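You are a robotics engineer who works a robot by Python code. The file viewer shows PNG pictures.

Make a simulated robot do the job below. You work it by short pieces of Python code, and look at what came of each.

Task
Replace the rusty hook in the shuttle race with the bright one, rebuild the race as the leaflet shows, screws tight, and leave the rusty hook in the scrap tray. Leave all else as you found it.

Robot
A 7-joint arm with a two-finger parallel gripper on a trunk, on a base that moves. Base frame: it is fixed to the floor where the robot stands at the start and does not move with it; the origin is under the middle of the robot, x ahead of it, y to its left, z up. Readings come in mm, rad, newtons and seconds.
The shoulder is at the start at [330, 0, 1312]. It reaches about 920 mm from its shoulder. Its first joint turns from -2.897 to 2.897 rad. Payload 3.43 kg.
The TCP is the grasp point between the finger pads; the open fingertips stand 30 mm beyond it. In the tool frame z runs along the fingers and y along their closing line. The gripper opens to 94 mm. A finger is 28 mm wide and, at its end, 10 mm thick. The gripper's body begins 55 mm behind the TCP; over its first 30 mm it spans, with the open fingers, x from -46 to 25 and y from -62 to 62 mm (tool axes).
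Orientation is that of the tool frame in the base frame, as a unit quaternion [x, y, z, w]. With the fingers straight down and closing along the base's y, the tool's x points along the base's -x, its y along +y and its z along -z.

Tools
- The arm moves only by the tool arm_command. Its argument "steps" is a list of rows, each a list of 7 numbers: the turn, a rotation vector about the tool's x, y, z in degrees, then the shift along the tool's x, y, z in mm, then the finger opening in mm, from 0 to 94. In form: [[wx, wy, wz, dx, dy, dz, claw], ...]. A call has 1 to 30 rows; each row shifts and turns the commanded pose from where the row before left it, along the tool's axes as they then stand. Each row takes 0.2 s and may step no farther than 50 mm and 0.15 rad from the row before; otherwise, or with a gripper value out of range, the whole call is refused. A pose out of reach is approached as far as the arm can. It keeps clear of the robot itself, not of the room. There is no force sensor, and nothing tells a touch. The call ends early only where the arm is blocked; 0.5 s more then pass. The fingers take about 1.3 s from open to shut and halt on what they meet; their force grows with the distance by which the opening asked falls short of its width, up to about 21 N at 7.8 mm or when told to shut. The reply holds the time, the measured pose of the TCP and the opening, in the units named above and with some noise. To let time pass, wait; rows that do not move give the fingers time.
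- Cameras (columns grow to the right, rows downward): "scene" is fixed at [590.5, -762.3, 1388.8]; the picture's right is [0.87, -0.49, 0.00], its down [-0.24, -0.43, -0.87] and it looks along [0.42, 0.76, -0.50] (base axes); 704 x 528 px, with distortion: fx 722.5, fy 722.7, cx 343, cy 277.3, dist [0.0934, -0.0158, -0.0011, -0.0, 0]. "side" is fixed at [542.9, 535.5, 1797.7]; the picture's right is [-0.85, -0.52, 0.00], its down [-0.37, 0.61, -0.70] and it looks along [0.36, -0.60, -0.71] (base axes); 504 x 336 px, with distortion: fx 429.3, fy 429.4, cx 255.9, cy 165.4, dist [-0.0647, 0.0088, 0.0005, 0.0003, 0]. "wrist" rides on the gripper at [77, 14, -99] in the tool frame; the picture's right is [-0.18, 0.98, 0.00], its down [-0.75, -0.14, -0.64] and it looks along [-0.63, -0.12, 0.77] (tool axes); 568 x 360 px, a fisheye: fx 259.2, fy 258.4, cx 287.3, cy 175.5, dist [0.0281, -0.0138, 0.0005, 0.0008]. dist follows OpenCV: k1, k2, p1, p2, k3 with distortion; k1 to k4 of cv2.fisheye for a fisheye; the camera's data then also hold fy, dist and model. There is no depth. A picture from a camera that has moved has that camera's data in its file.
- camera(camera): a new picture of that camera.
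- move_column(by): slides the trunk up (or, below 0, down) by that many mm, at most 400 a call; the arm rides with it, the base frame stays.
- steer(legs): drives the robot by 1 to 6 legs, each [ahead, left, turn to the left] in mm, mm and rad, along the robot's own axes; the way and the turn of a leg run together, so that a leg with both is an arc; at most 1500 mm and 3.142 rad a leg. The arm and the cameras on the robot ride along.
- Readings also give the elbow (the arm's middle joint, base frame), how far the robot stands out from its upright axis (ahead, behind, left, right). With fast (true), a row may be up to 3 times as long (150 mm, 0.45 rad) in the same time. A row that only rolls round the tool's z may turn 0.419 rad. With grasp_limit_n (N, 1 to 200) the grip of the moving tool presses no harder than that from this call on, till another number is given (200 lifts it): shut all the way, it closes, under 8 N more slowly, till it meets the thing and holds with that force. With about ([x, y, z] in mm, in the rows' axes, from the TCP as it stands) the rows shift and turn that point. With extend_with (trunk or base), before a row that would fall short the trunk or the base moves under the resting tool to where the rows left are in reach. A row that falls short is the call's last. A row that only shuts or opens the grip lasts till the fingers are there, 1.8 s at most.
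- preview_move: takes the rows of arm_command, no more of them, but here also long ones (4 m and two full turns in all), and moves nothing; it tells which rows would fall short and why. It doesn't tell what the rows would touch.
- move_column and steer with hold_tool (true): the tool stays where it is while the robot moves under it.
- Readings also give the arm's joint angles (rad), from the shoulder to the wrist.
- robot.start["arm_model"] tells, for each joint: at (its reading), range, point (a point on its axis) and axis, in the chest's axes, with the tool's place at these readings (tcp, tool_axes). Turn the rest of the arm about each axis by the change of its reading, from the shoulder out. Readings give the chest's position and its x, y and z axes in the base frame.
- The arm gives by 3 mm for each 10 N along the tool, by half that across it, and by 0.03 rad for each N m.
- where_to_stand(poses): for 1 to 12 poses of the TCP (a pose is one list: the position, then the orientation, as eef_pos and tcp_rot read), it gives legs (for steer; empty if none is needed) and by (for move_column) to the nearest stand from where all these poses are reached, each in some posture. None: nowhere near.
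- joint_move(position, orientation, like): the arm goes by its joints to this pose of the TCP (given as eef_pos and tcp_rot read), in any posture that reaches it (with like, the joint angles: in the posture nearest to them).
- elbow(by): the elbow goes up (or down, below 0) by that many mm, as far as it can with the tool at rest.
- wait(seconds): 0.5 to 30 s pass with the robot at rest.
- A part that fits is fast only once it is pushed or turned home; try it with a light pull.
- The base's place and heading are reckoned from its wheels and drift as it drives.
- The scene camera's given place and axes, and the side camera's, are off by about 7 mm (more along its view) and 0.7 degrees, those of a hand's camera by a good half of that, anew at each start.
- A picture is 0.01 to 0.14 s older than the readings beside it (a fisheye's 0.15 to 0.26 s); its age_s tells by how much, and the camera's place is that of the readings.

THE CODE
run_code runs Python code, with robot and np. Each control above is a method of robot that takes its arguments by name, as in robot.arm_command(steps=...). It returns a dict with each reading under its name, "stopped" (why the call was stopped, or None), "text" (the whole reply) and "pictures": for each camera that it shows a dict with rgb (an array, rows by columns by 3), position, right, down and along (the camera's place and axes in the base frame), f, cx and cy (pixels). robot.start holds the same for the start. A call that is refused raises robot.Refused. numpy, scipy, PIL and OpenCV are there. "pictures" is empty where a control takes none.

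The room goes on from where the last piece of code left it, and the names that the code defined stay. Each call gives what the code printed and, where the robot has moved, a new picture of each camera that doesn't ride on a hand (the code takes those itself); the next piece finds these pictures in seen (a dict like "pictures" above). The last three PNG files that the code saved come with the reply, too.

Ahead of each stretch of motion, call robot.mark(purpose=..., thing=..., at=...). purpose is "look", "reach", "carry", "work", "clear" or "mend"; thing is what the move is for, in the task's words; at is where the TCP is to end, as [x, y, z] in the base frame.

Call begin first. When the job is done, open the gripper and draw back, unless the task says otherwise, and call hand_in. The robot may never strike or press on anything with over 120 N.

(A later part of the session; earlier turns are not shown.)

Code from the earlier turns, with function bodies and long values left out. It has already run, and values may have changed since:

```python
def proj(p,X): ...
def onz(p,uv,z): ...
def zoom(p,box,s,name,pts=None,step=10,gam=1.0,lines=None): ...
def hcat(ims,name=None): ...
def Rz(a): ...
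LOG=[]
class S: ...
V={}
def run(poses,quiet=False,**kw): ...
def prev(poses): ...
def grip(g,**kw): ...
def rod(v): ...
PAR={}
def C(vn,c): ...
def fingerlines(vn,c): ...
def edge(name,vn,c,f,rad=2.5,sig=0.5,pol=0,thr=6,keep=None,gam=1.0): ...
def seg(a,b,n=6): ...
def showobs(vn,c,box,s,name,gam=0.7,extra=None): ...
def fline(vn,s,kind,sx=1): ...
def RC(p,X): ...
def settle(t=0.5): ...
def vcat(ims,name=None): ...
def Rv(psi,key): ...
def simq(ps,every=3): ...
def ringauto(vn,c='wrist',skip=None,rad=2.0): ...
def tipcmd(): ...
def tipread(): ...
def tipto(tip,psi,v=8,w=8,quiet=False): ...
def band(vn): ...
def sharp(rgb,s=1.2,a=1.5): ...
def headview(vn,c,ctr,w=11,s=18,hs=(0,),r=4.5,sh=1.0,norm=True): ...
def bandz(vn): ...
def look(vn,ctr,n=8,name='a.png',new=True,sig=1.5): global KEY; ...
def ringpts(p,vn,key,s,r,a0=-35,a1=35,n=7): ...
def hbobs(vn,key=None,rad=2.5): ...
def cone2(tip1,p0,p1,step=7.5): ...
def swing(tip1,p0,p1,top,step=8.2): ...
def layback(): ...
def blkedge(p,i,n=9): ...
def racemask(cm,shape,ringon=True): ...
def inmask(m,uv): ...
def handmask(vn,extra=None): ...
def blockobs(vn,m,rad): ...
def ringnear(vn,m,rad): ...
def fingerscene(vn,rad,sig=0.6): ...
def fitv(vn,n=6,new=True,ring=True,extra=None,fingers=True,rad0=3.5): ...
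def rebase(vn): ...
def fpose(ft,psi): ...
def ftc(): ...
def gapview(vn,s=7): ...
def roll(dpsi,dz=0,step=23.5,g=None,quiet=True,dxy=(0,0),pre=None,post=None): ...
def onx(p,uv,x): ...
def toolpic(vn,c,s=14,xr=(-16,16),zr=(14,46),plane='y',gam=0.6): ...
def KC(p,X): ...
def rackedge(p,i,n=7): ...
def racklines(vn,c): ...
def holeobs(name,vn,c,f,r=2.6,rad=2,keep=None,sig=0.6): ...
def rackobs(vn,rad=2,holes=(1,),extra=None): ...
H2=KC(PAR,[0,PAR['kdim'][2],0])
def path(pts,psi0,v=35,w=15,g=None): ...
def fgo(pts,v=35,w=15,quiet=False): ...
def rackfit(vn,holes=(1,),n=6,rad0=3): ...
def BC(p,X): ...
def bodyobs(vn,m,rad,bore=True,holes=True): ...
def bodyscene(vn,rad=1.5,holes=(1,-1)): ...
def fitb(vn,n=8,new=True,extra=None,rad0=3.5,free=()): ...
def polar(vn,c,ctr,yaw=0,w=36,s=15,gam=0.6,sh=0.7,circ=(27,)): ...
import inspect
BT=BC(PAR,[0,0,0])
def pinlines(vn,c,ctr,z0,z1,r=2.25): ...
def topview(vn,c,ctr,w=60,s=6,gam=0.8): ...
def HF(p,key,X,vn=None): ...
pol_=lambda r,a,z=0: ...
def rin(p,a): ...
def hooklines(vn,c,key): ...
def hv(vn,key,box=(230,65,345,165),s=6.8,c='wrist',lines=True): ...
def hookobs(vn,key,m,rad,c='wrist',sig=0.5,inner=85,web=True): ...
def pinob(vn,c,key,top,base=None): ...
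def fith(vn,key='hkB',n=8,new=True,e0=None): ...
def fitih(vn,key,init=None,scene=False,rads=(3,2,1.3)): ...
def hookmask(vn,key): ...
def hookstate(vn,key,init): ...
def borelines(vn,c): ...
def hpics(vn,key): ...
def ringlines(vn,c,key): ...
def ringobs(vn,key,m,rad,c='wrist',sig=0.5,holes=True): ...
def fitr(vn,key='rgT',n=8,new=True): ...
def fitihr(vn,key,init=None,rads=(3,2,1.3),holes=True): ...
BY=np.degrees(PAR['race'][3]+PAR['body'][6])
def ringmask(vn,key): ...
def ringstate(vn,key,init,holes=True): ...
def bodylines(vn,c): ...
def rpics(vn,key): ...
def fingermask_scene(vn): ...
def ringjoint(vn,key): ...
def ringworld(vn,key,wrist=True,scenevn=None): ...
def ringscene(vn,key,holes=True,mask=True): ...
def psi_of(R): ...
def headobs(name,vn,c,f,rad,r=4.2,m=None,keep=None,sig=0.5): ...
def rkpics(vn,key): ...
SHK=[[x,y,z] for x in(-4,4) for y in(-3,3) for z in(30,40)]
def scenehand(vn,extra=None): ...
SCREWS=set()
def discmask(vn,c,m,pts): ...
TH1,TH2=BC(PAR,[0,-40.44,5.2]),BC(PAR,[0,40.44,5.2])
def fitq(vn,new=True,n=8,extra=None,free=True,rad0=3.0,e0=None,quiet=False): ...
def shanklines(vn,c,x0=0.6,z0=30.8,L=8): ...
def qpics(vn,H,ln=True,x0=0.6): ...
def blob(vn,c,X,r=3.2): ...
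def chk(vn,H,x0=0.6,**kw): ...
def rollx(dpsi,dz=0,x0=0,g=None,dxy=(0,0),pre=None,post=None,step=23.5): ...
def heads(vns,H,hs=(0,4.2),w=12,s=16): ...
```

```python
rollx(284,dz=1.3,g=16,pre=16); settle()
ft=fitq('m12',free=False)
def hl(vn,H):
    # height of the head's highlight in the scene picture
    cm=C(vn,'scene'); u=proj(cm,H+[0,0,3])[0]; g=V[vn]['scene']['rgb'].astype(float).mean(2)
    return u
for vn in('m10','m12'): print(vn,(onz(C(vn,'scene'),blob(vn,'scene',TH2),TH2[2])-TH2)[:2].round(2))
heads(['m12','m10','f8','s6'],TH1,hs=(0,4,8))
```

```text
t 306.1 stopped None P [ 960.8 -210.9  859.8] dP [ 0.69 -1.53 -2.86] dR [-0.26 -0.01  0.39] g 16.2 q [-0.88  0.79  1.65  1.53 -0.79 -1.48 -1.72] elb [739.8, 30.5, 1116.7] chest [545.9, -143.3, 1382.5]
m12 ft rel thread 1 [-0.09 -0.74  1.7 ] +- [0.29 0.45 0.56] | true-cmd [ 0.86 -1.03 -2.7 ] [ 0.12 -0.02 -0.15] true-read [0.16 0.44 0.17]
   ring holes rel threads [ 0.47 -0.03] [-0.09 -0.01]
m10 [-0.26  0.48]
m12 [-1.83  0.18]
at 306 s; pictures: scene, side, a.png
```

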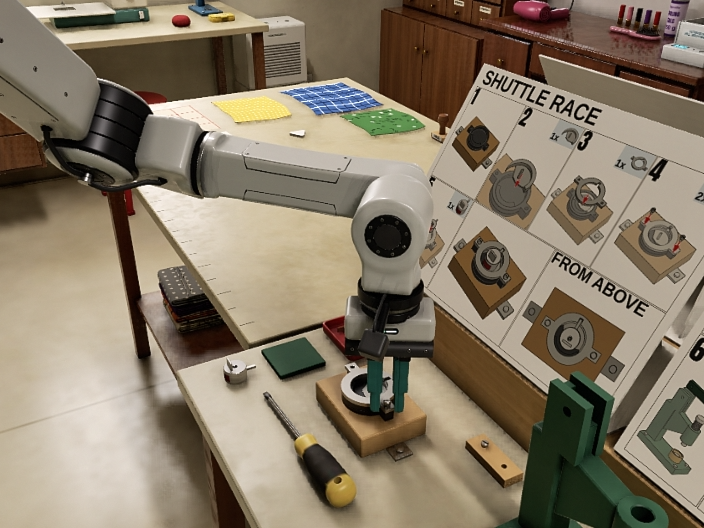

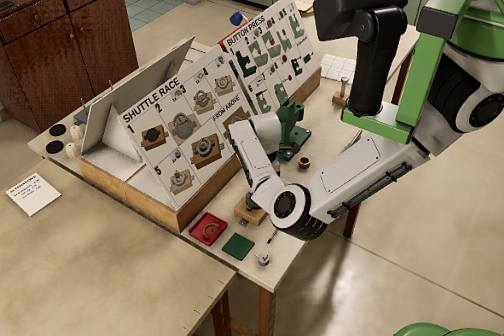

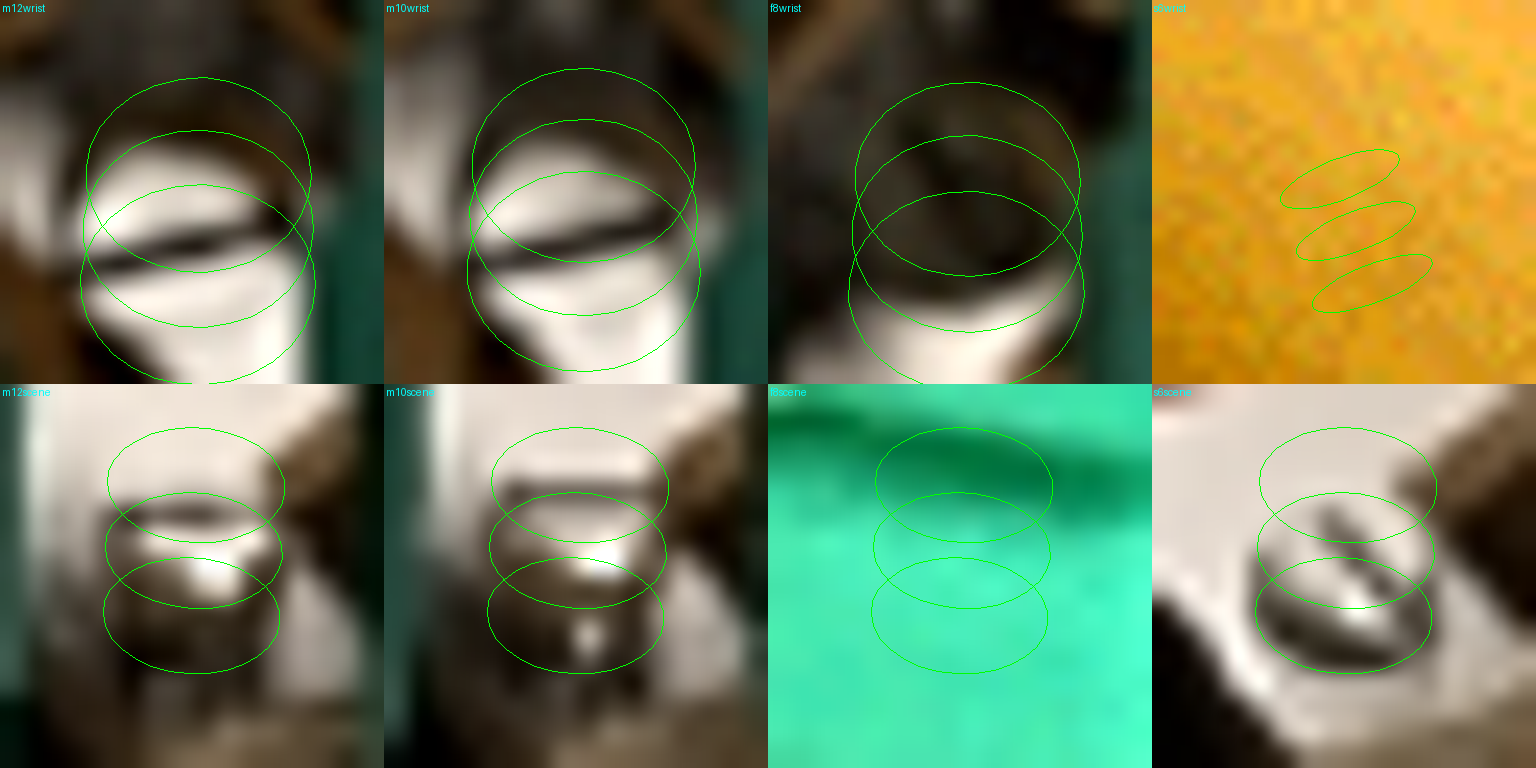

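```python
print(len(LOG))
def cone_psi(R):
    return np.degrees(np.arctan2(R[1,1],R[0,1]))-90
for i,(Pc,Rc,P,R,q,g) in enumerate(LOG):
    if 28<g<38: print(i,Pc.round(1),'blade psi %.1f'%((cone_psi(Rc)+180)%360-180),'read %.1f'%((cone_psi(R)+180)%360-180),'q7 %.2f'%q[6],g)
```

```text
207
20 [ 868.6 -259.1  807.8] blade psi -91.0 read -91.2 q7 0.26 33.2
21 [ 868.6 -259.1  807.8] blade psi -91.0 read -91.2 q7 0.26 33.2
22 [ 975.5 -211.6 1039.1] blade psi 178.2 read 178.2 q7 2.37 33.2
23 [ 975.5 -211.6 1039.1] blade psi 178.2 read 178.3 q7 2.36 33.2
24 [ 972.6 -210.3 1025.2] blade psi 178.3 read 178.3 q7 2.37 33.2
25 [ 972.6 -210.3 1025.2] blade psi 178.3 read 178.3 q7 2.37 32.6
26 [ 973.3 -209.7 1020.2] blade psi 178.3 read 178.4 q7 2.38 32.6
27 [ 973.3 -209.7 1020.2] blade psi 178.3 read 178.5 q7 2.38 32.6
28 [ 972.2 -204.6 1020.7] blade psi -156.7 read -156.7 q7 2.02 33.1
29 [ 972.2 -204.6 1020.7] blade psi -156.7 read -156.7 q7 2.02 33.1
30 [ 959.  -197.8 1020.7] blade psi -79.7 read -79.8 q7 0.57 32.7
31 [ 959.  -197.8 1020.7] blade psi -79.7 read -79.8 q7 0.57 32.7
32 [ 950.1 -213.9 1021.4] blade psi 15.3 read 15.2 q7 -1.34 32.6
33 [ 950.1 -213.9 1021.4] blade psi 15.3 read 15.2 q7 -1.34 32.6
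34 [ 966.2 -220.3 1021. ] blade psi 112.2 read 112.0 q7 -2.96 32.6
35 [ 966.2 -220.3 1021. ] blade psi 112.2 read 112.1 q7 -2.96 32.6
36 [ 967.9 -124.9 1035.9] blade psi -116.5 read -116.5 q7 1.50 32.6
37 [ 974.8 -127.8 1026.4] blade psi 178.2 read 178.3 q7 2.51 32.6
38 [ 974.8 -127.8 1026.4] blade psi 178.2 read 178.4 q7 2.51 32.6
39 [ 975.9 -127.2 1021.6] blade psi 178.2 read 178.3 q7 2.52 32.6
40 [ 975.7 -128.9 1021.6] blade psi 171.2 read 171.4 q7 2.61 32.6
41 [ 973.9 -121.9 1021.6] blade psi -149.8 read -149.9 q7 2.07 32.6
42 [ 973.9 -121.9 1021.6] blade psi -149.8 read -149.9 q7 2.07 32.6
43 [ 968.9 -118.  1019.8] blade psi -119.8 read -119.9 q7 1.59 32.6
44 [ 952.5 -128.6 1020.3] blade psi 0.2 read 0.2 q7 -1.06 32.9
45 [ 952.5 -128.6 1020.3] blade psi 0.2 read 0.0 q7 -1.06 32.9
46 [ 868.6 -259.1  807.8] blade psi -91.0 read -90.7 q7 0.25 32.9
at 306 s; pictures: none, as the robot has not moved
```

```python
def stroke(ft,H,zgrip,ang=284,back=284,rise=1.8,dz=-0.6,k=0.7):
    d=H+[0,0,zgrip]-ft; d[:2]*=k; pc=S.Pc+d
    run([(pc,S.Rc,13),(pc,S.Rc,0)],True); g0=S.g
    rollx(-ang,dz=dz); print('end of stroke read z',S.P[2]-30-H[2],'g',g0,S.g)
    run([(S.Pc,S.Rc,16),(S.Pc+[0,0,rise],S.Rc,16)],True)
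    if back: rollx(back,g=16); settle()
def farhole(vn): return (onz(C(vn,'scene'),blob(vn,'scene',TH2+FH),TH2[2])-TH2)[:2].round(2)
FH=np.array([-1.8,0.2,0])
PAR['rgW']=np.array(list(BT+[-0.75,-0.15,5.2])+[np.radians(.2),0,np.radians(BY+1.35)])
ft=fitq('m12',new=False)
stroke(ft,TH1,3.0)
ft=fitq('m13'); print('far hole',farhole('m13'))
heads(['m13','m12','m10','s6'],TH1,hs=(0,4,8))
```

```text
m12 ft rel thread 1 [-0.98 -1.36  2.47] +- [0.3  0.44 0.52] | true-cmd [-0.03 -1.65 -1.93] [ 0.15 -0.06  0.28] true-read [-0.75 -0.2   0.93]
   ring holes rel threads [ 0.14 -0.11] [-1.97 -0.07]
end of stroke read z 1.0350673294874468 g 8.1 8.0
t 315.0 stopped None P [ 962.  -208.7  861.5] dP [ 1.21 -0.28 -2.9 ] dR [-0.26 -0.01  0.23] g 16.2 q [-0.88  0.81  1.67  1.53 -0.81 -1.47 -1.73] elb [744.1, 37.8, 1123.5] chest [545.5, -143.3, 1381.5]
m13 ft rel thread 1 [-0.73 -0.76  6.3 ] +- [0.32 0.49 0.57] | true-cmd [-0.47 -2.01  0.17] [ 0.17 -0.11  0.11] true-read [-1.73 -1.82  3.06]
   ring holes rel threads [-0.14 -0.1 ] [-1.94 -0.06]
far hole [-1.83  0.17]
at 315 s; pictures: scene, side, a.png
```

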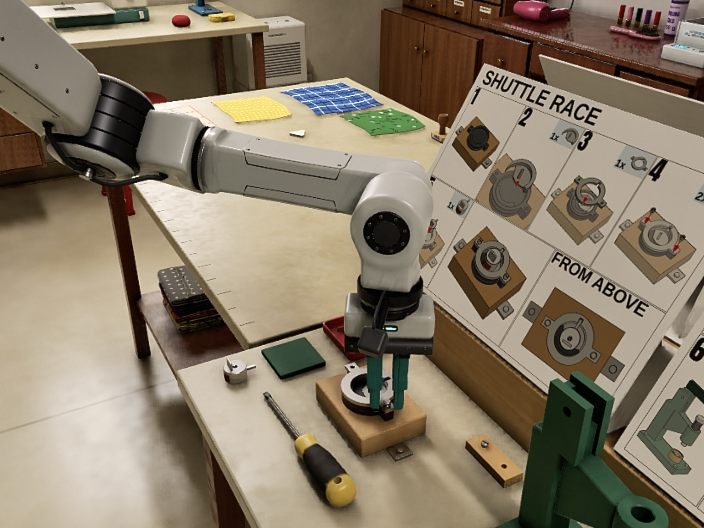

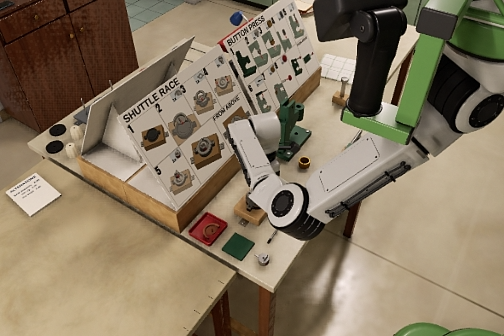

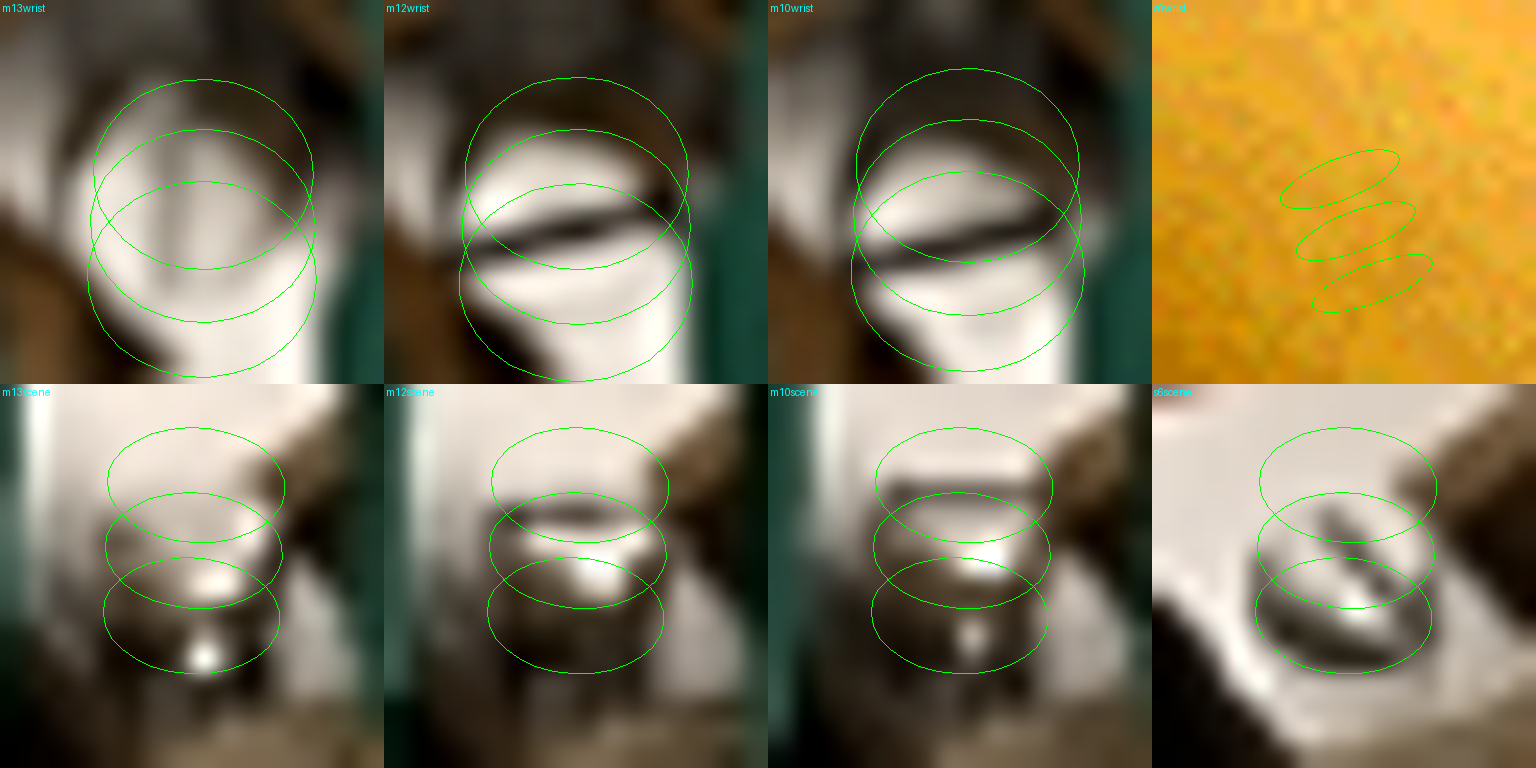

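```python
hcat([showobs('m13','wrist',(180,30,440,230),3.5,None),showobs('m13','scene',(335,355,420,425),10,None,extra=fingerlines('m13','scene'))],'a.png')
hcat([zoom(V[vn]['scene'],(362,380,412,420),10,None,gam=0.7) for vn in('m13','m12','m10')],'b.png')
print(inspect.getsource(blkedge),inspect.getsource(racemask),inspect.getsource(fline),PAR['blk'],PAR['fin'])
```

```text
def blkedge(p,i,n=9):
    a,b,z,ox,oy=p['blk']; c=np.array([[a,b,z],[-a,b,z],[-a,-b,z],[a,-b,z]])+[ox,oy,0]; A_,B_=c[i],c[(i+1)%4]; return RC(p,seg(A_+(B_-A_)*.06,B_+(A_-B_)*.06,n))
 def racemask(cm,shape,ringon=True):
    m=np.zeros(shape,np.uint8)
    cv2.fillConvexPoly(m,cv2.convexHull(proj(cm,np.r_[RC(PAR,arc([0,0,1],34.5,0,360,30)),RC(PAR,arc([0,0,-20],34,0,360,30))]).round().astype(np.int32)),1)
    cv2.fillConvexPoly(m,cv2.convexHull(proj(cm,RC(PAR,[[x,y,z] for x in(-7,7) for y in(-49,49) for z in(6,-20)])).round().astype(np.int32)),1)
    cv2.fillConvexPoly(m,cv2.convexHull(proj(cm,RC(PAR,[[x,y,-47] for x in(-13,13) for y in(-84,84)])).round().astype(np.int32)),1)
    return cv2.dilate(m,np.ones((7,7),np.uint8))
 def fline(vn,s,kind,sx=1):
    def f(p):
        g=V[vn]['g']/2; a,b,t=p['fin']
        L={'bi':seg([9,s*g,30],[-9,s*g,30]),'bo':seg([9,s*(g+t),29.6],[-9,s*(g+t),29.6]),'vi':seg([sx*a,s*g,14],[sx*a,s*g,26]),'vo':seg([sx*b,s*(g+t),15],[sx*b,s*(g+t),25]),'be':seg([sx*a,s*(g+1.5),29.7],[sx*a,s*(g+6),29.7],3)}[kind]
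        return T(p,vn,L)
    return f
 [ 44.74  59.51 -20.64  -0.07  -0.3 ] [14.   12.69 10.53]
at 315 s; pictures: a.png, b.png
```

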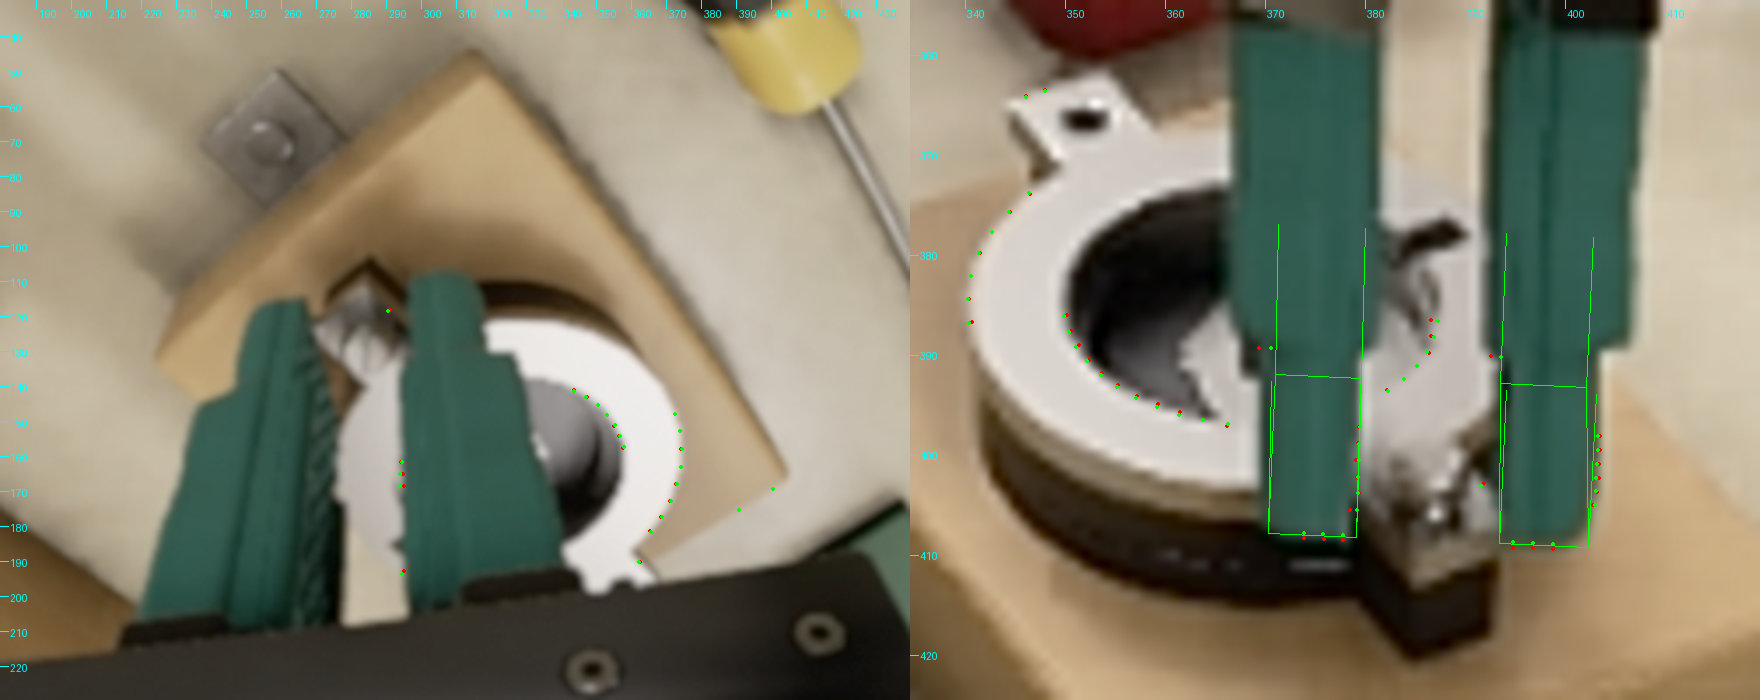

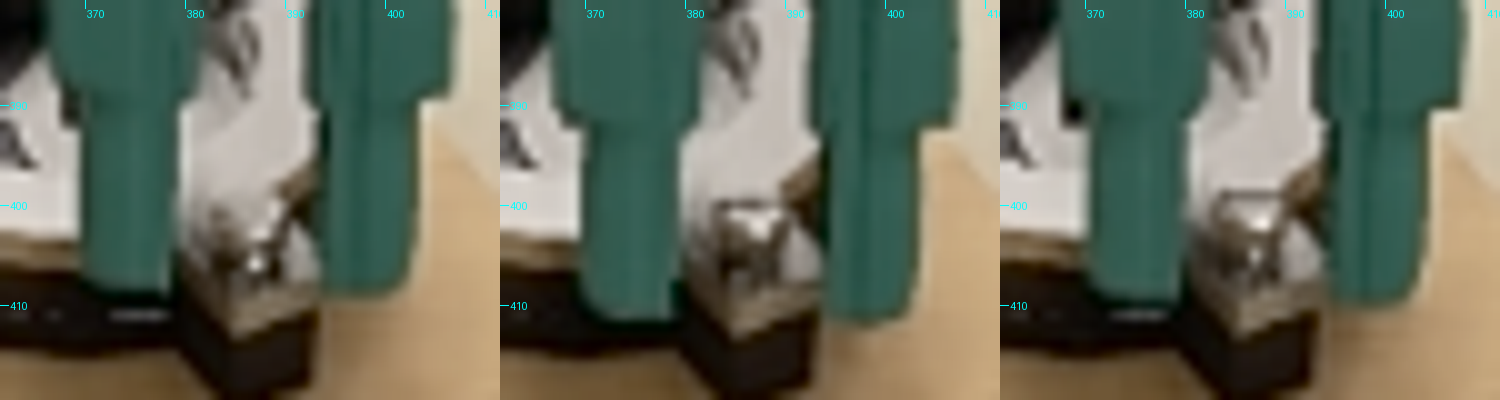

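```python
def blockobs(vn,m,rad,near=True):
    cm=C(vn,'wrist'); mm=m|racemask(cm,m.shape); rel=(cm['position']-PAR['race'][:3])@rod([0,0,PAR['race'][3]])
    for i,(ax,sg,lim) in enumerate([(1,1,60),(0,-1,44.5),(1,-1,60),(0,1,44.5)]):
        far=sg*rel[ax]<lim-6
        def f(p,i=i):
            a,b,z,ox,oy=p['blk']; c=np.array([[a,b,z],[-a,b,z],[-a,-b,z],[a,-b,z]])+[ox,oy,0]; A_,B_=c[i],c[(i+1)%4]; return RC(p,seg(A_+(B_-A_)*.03,B_+(A_-B_)*.03,30))
        if far or near: edge(f'be{i}',vn,'wrist',f,rad if far else min(rad,2.2),0.7 if far else 1.6,keep=~inmask(mm,proj(cm,f(PAR))),thr=3 if far else 2)
for vn in('m4','m10','m12','m13'):
    PAR['rgW']=PAR['rgW_'+vn].copy(); ft=fitq(vn,new=False,free=vn in('m12','m13'),e0=np.array([-0.3,0.5,0.3]),extra=SHK if vn=='m4' else None)
hcat([showobs('m13','wrist',(200,30,420,210),3.6,None),showobs('m12','wrist',(200,30,420,210),3.6,None)],'a.png')
```

```text
m4 ft rel thread 1 [ 0.83 -1.76 14.08] +- [0.24 0.3  0.42] | true-cmd [ 0.58 -0.93 -0.66] [0.35 0.51 0.2 ] true-read [-1.25  0.19  1.14]
   ring holes rel threads [ 0.48 -0.03] [-0.08 -0.02]
m10 ft rel thread 1 [-0.2  -1.4   4.83] +- [0.23 0.28 0.4 ] | true-cmd [ 0.56 -1.6   0.43] [0.22 0.33 0.13] true-read [-0.17 -0.58  1.7 ]
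   ring holes rel threads [ 0.48 -0.03] [-0.08 -0.02]
m12 ft rel thread 1 [-1.19 -1.49  2.63] +- [0.23 0.27 0.4 ] | true-cmd [-0.24 -1.79 -1.77] [0.17 0.03 0.21] true-read [-0.92 -0.35  1.1 ]
   ring holes rel threads [ 0.06 -0.1 ] [-2.12 -0.06]
m13 ft rel thread 1 [-0.36  0.26  5.17] +- [0.23 0.29 0.4 ] | true-cmd [-0.1  -0.98 -0.96] [0.15 0.08 0.19] true-read [-1.26 -0.78  1.93]
   ring holes rel threads [-0.3  -0.08] [-1.68 -0.05]
at 315 s; pictures: a.png
```

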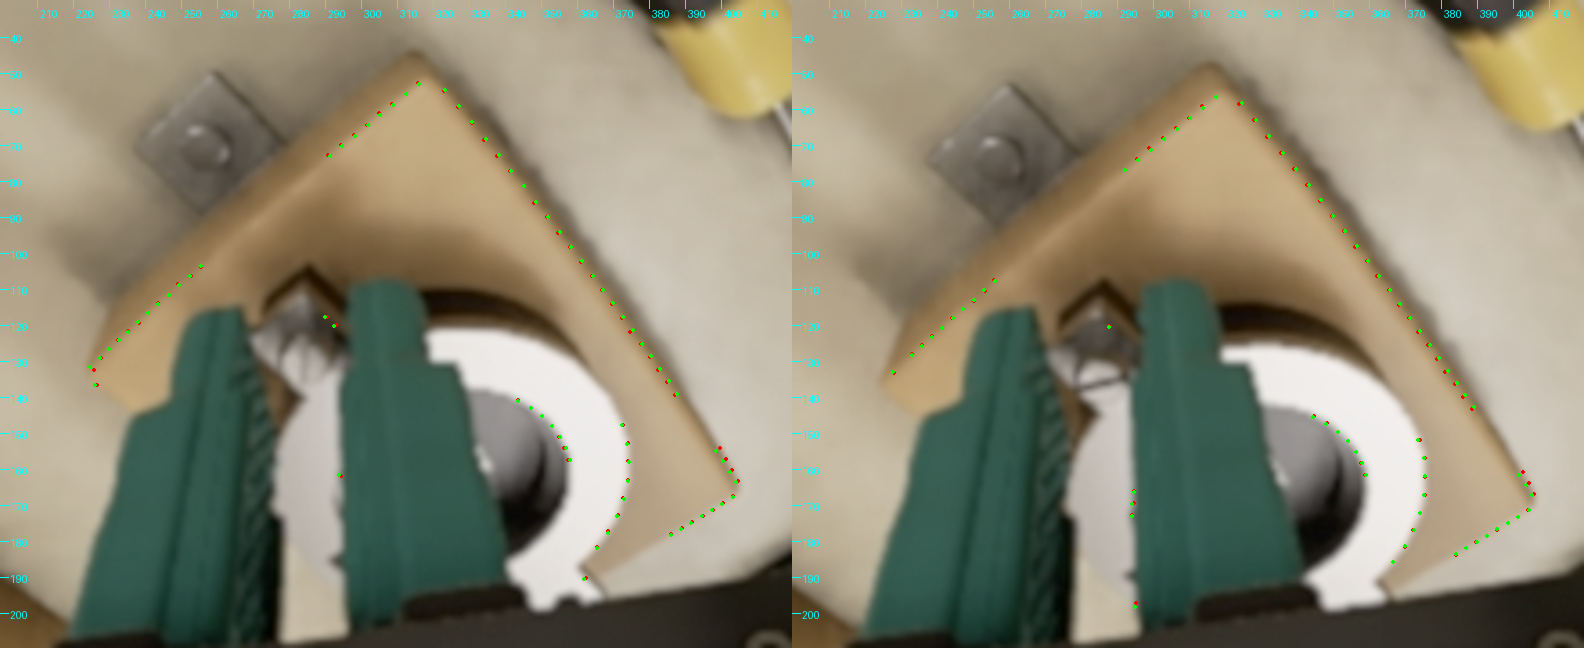

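```python
_bo=blockobs
def blockobs(vn,m,rad,near=False): return _bo(vn,m,rad,near)
stroke(TH1+[0.3,0.8,4.3],TH1,2.6,rise=1.3)
def fit57(vn):
    global blockobs
    keep=PAR['rgW'].copy()
    f1=fitq(vn,e0=np.array([-0.3,0.5,0.3])); r1=PAR['rgW'].copy()
    b=blockobs; blockobs=_bo; PAR['rgW']=keep
    try: f2=fitq(vn,new=False,e0=np.array([-0.3,0.5,0.3]))
    finally: blockobs=b
    fr=V[vn]['P']+V[vn]['R']@[0,0,30.]+[-0.5,0.5,0.4]; f=(f1+f2*1.5+[0.6,1.1,-1.1]+fr*0.7)/3.2; print('blend',f-TH1,f-TH2); return f
ft=fit57('m14'); print('far hole',farhole('m14'))
heads(['m14','m13','m12','s6'],TH1,hs=(0,4,8))
```

```text
end of stroke read z 0.835067329487515 g 8.4 8.3
t 323.8 stopped None P [ 962.1 -209.8  862.1] dP [ 1.52 -0.82 -1.3 ] dR [0.05 0.16 0.39] g 15.9 q [-0.87  0.82  1.67  1.53 -0.82 -1.47 -1.74] elb [750.2, 36.3, 1126.4] chest [545.5, -145.3, 1382.8]
m14 ft rel thread 1 [-0.08 -0.55  5.12] +- [0.32 0.49 0.55] | true-cmd [ 0.4  -1.23 -0.01] [0.49 0.2  0.45] true-read [-1.01 -0.67  1.28]
   ring holes rel threads [-0.46  0.04] [-1.37  0.06]
m14 ft rel thread 1 [-0.5 -1.2  5.8] +- [0.23 0.28 0.37] | true-cmd [-0.02 -1.89  0.67] [0.46 0.24 0.22] true-read [-1.41 -1.31  1.97]
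   ring holes rel threads [-0.28 -0.1 ] [-1.76 -0.07]
blend [ 0.03 -0.31  4.9 ] [ -2.48 -81.15   4.9 ]
far hole [-1.84  0.16]
at 324 s; pictures: scene, side, a.png
```

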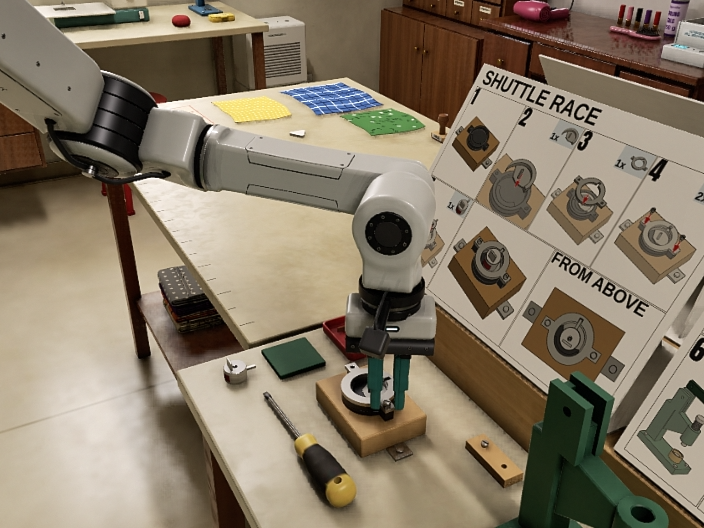

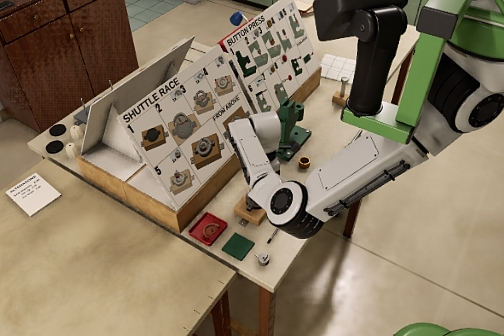

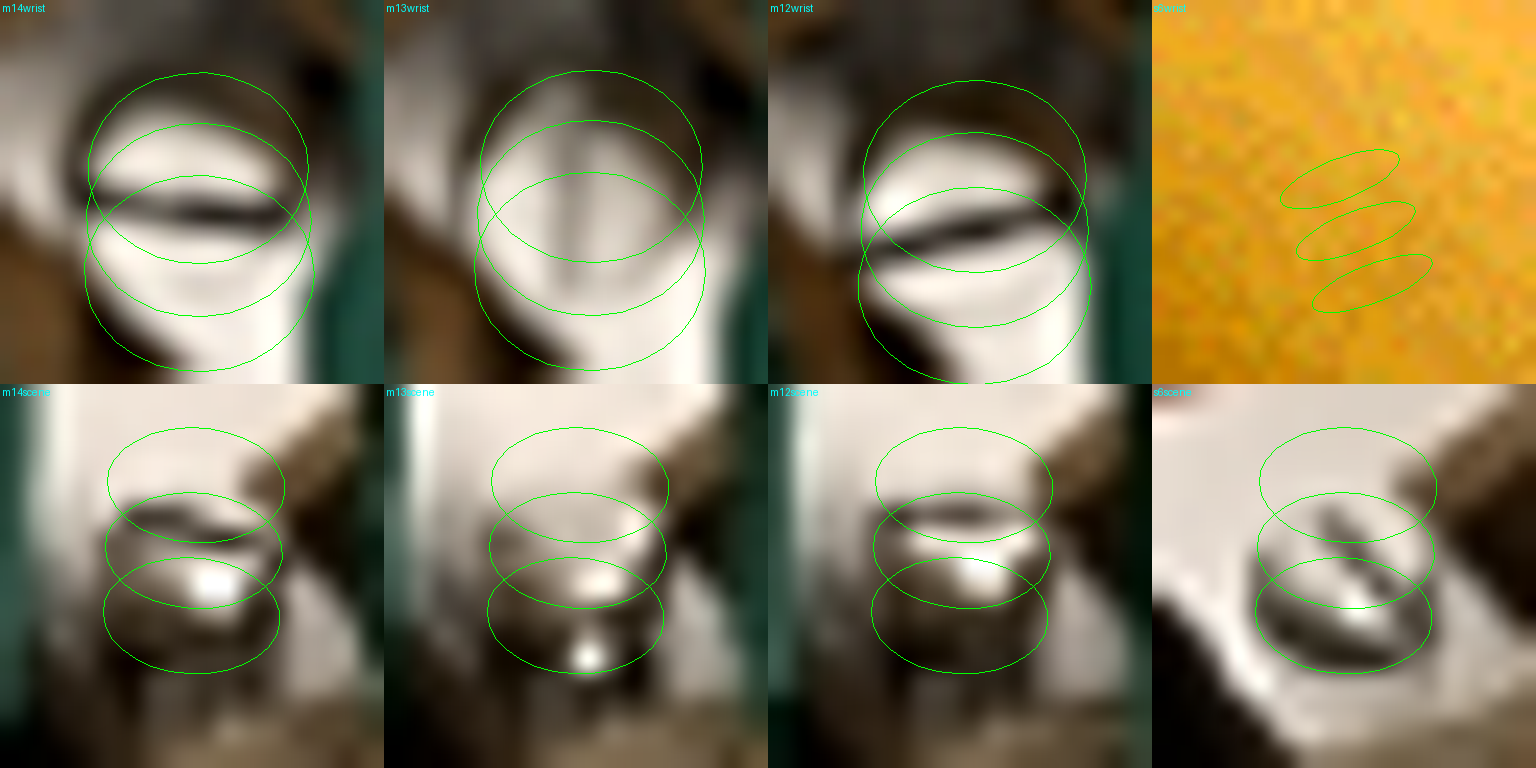

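```python
stroke(ft,TH1,2.3,back=0,rise=3.0,dz=-0.5)
robot.mark(purpose="reach",thing="second screw",at=[1044.8,-287,821.6])
p0=ftc(); print(p0,S.psi)
ps=path([(p0+[0,0,12],-222,17,8),([972,-218,848],-150,18),([1000,-245,846],-50,18),([1036,-279,826],-1.5,18),([1043.0,-289.0,813],-1.5,18,20),([1043.0,-289.0,803.5],-1.5,18,10)],S.psi,30,18); prev(ps); simq(ps)
```

```text
end of stroke read z 0.23506732948749232 g 8.0 8.0
[ 960.56 -208.77  833.29] -227
every row is in reach
0 [ 961. -209.  866.] [-0.58  1.36  2.24  1.49 -1.36 -0.9   2.88] 0.0 [ 861.   25. 1282.] [1048. -160. 1071.]
3 [ 965. -212.  876.] [-0.6   1.34  2.19  1.5  -1.34 -0.95  2.33] 0.0 [ 858.   29. 1279.] [1052. -162. 1081.]
6 [ 974. -220.  878.] [-0.61  1.29  2.1   1.47 -1.3  -1.03  1.48] 0.0 [ 851.   30. 1261.] [1059. -167. 1083.]
9 [ 988. -234.  877.] [-0.6   1.21  2.    1.41 -1.25 -1.11  0.63] 0.0 [ 846.   20. 1238.] [1070. -176. 1082.]
12 [1008. -253.  872.] [-0.56  1.12  1.88  1.31 -1.19 -1.19 -0.21] 0.0 [ 844.   -0. 1213.] [1086. -190. 1077.]
15 [1041. -286.  846.] [-0.41  1.03  1.74  1.06 -1.15 -1.19 -0.76] 0.0 [ 850.  -53. 1189.] [1111. -215. 1051.]
17 [1043. -289.  834.] [-0.38  1.02  1.73  1.01 -1.15 -1.16 -0.73] 0.0 [ 849.  -64. 1183.] [1112. -216. 1039.]
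at 329 s; pictures: scene, side
```

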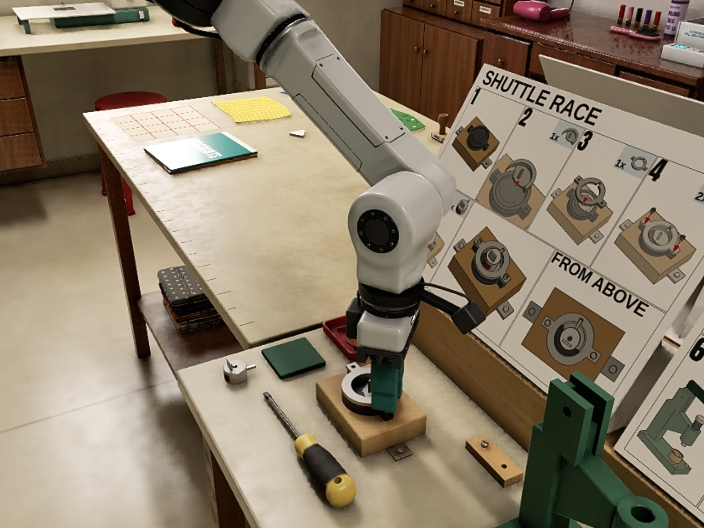

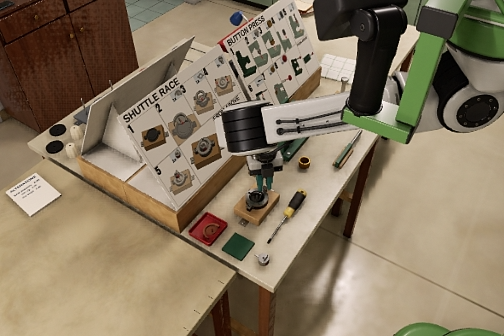

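```python
fgo([(p0+[0,0,12],-222,17,8),([972,-218,848],-150,18),([1000,-245,846],-50,18),([1036,-279,826],-1.5,18),([1043.3,-288.0,813],-1.5,18,20),([1043.3,-288.0,803.0],-1.5,18,10)],v=30,w=18); settle()
S.lastoff=S.P-S.Pc+np.array([-0.4,1.4,-0.3]); ft=rackfit('n1',holes=(),n=8); print('rel hole',ft-H2,'rel head',ft-PAR['hd2']); rkpics('n1','hd2')
ringscene('n1','tmpR',holes=False,mask=False); print('far hole',farhole('n1'))
hcat([zoom(V[vn]['scene'],(338,355,402,425),12,None,gam=0.8) for vn in('n1','s6')],'b.png')
```

```text
t 332.8 stopped None P [1046.7 -286.6  830.6] dP [ 3.4  1.4 -2.4] dR [0.   0.11 0.81] g 18.3 q [-0.38  1.03  1.75  0.99 -1.18 -1.15 -0.74] elb [849.4, -65.5, 1187.1] chest [544.9, -145.3, 1381.9]
t 333.3 stopped None P [1046.7 -286.5  830.7] dP [ 3.4  1.5 -2.3] dR [-0.11  0.12  0.81] g 18.3 q [-0.38  1.03  1.75  0.99 -1.18 -1.15 -0.74] elb [849.4, -65.5, 1187.1] chest [544.9, -145.4, 1381.9]
n1 true [1045.77 -284.62  832.1 ] true-cmd [ 2.47  3.38 -0.9 ] [-0.1   0.09  0.88] true-read [-0.93  1.88  1.4 ]
rel hole [ 1.9   2.44 11.32] rel head [0.87 2.29 7.46]
n1 [0.25 0.08 5.2 ] 0.6 [0.13 0.17] 0.41
far hole [-0.37  0.36]
at 333 s; pictures: scene, side, a.png, b.png
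```

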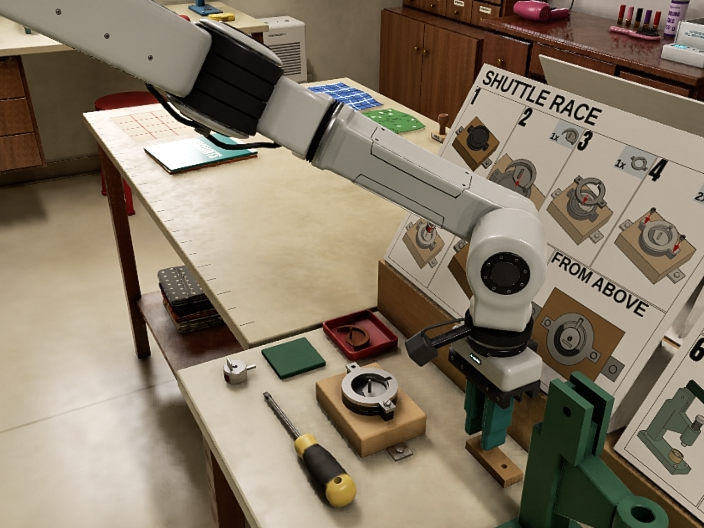

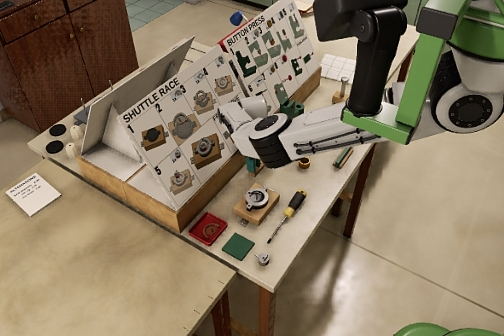

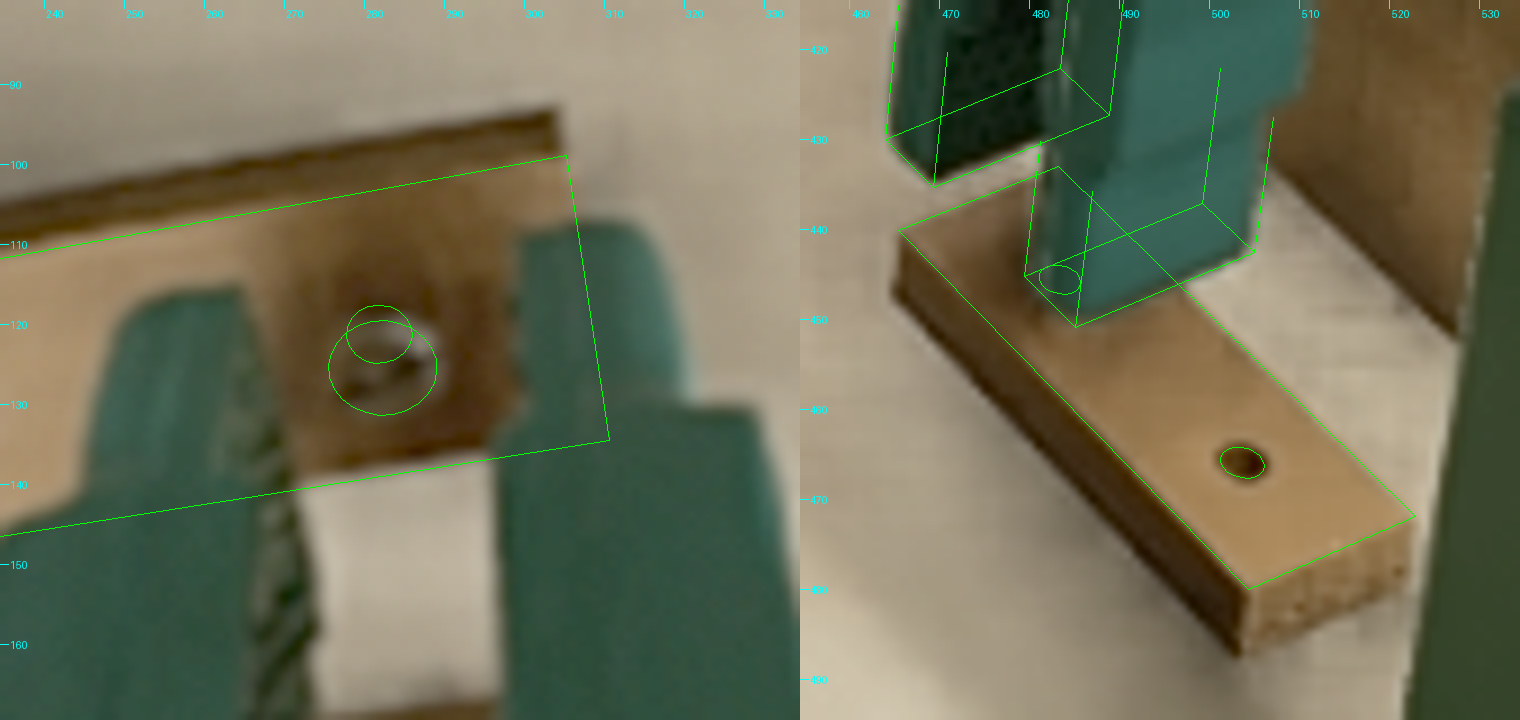

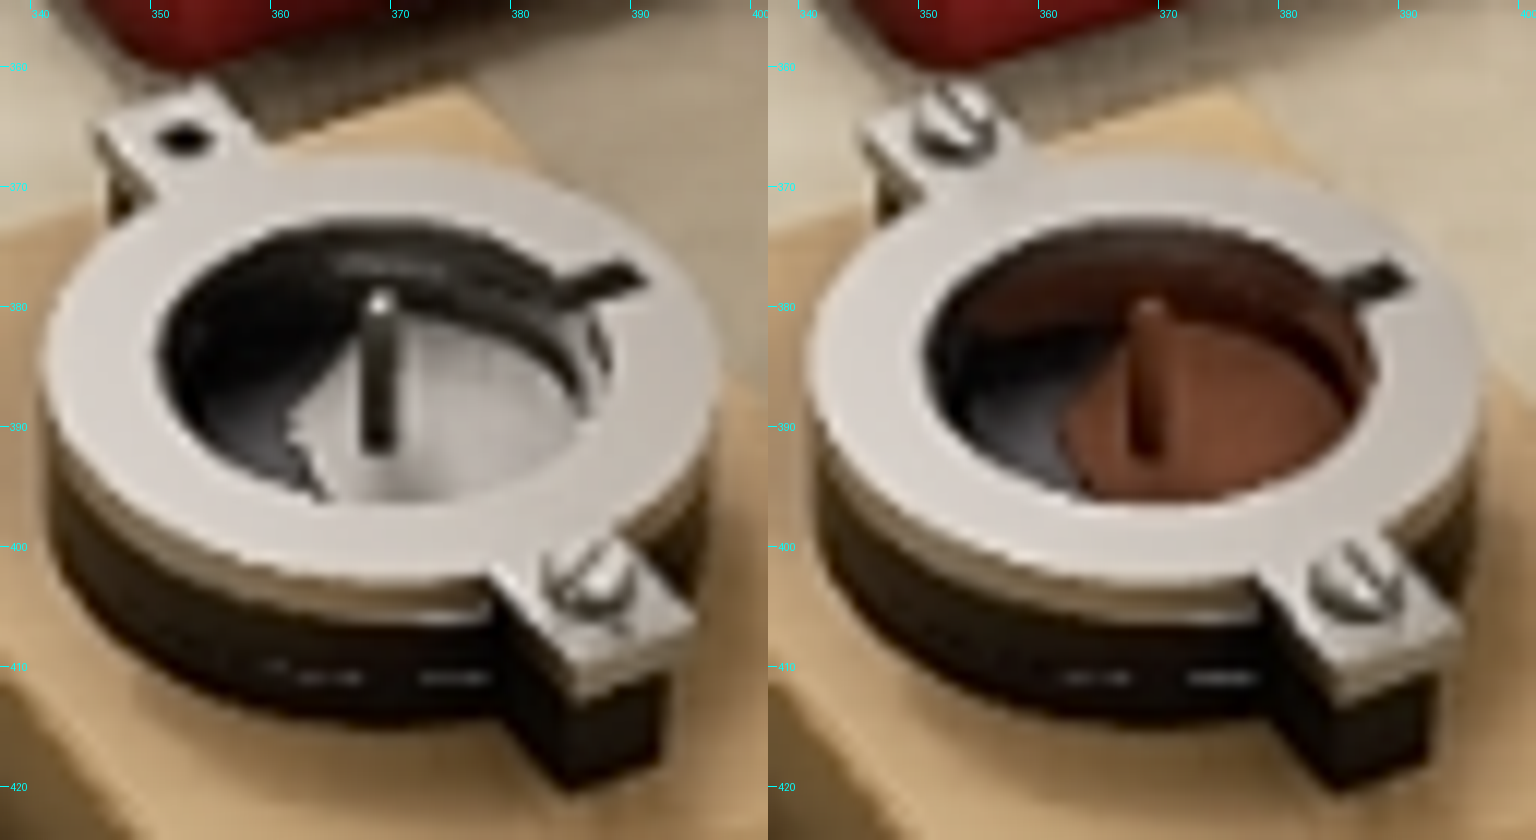

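```python
fgo([(ftc()+[-1.1,-1.2,-4],-1.5,17),(ftc()+[-1.1,-1.2,-9.7],-1.5,16)],v=4); settle()
ft=rackfit('n2',holes=(-1,),n=8); print('rel hole',ft-H2,'rel head',ft-PAR['hd2']); rkpics('n2','hd2')
```

```text
t 334.7 stopped None P [1043.4 -289.8  822.6] dP [ 1.2 -0.6 -0.7] dR [0.   0.23 0.35] g 16.3 q [-0.36  1.01  1.74  0.96 -1.17 -1.14 -0.72] elb [849.3, -72.5, 1175.7] chest [544.7, -145.3, 1382.1]
t 335.2 stopped None P [1043.4 -289.8  822.6] dP [ 1.2 -0.6 -0.7] dR [0.   0.23 0.35] g 16.3 q [-0.36  1.01  1.74  0.96 -1.17 -1.14 -0.72] elb [849.3, -72.5, 1175.7] chest [544.7, -145.3, 1382.0]
n2 true [1043.1  -288.03  821.85] true-cmd [ 0.9   1.17 -1.45] [-0.03  0.19  0.57] true-read [-0.3   1.77 -0.75]
rel hole [-0.82 -0.94  1.07] rel head [-1.85 -1.09 -2.79]
at 335 s; pictures: scene, side, a.png
```

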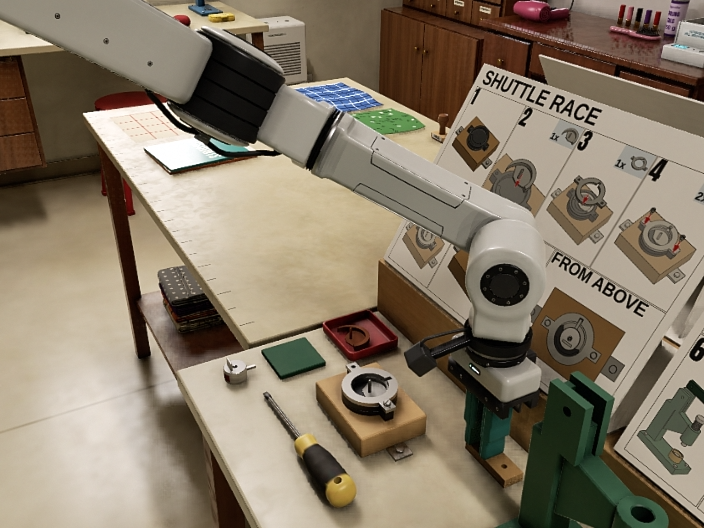

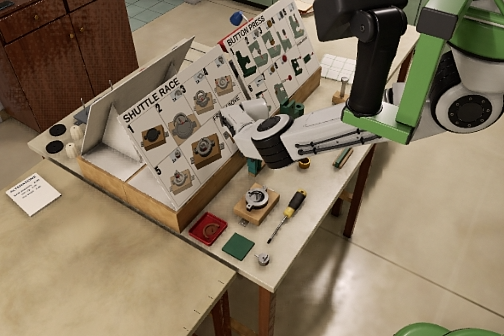

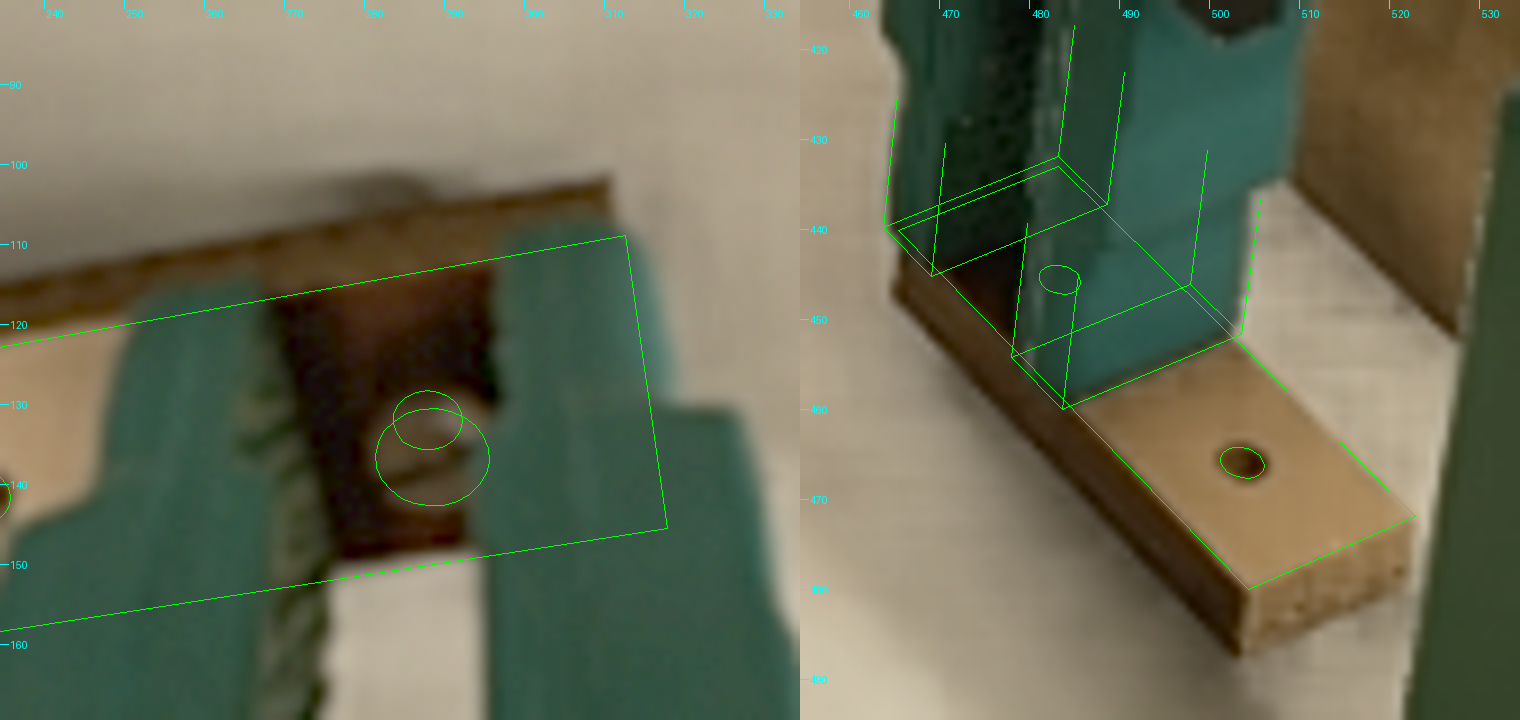

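```python
pc=S.Pc+[1.1,0.8,0.0]
run([(pc,S.Rc,14),(pc,S.Rc,13),(pc,S.Rc,0)]); settle()
ft=rackfit('n3',holes=(-1,),n=8); print('rel hole',ft-H2,'rel head',ft-PAR['hd2']); rkpics('n3','hd2')
```

```text
t 336.3 stopped None P [1045.6 -286.8  821.8] dP [ 2.3  1.6 -1.5] dR [0.   0.34 0.35] g 8.0 q [-0.36  1.01  1.74  0.95 -1.17 -1.14 -0.71] elb [849.3, -72.5, 1175.7] chest [544.9, -145.4, 1381.9]
t 336.8 stopped None P [1045.6 -286.8  821.8] dP [ 2.3  1.6 -1.5] dR [0.   0.34 0.35] g 8.0 q [-0.36  1.01  1.74  0.95 -1.17 -1.14 -0.71] elb [849.3, -72.5, 1175.7] chest [544.9, -145.4, 1381.9]
n3 true [1045.32 -286.2   822.02] true-cmd [ 2.02  2.2  -1.28] [-0.09  0.29  0.58] true-read [-0.28  0.6   0.22]
rel hole [1.35 0.85 1.24] rel head [ 0.32  0.71 -2.62]
at 337 s; pictures: scene, side, a.png
```

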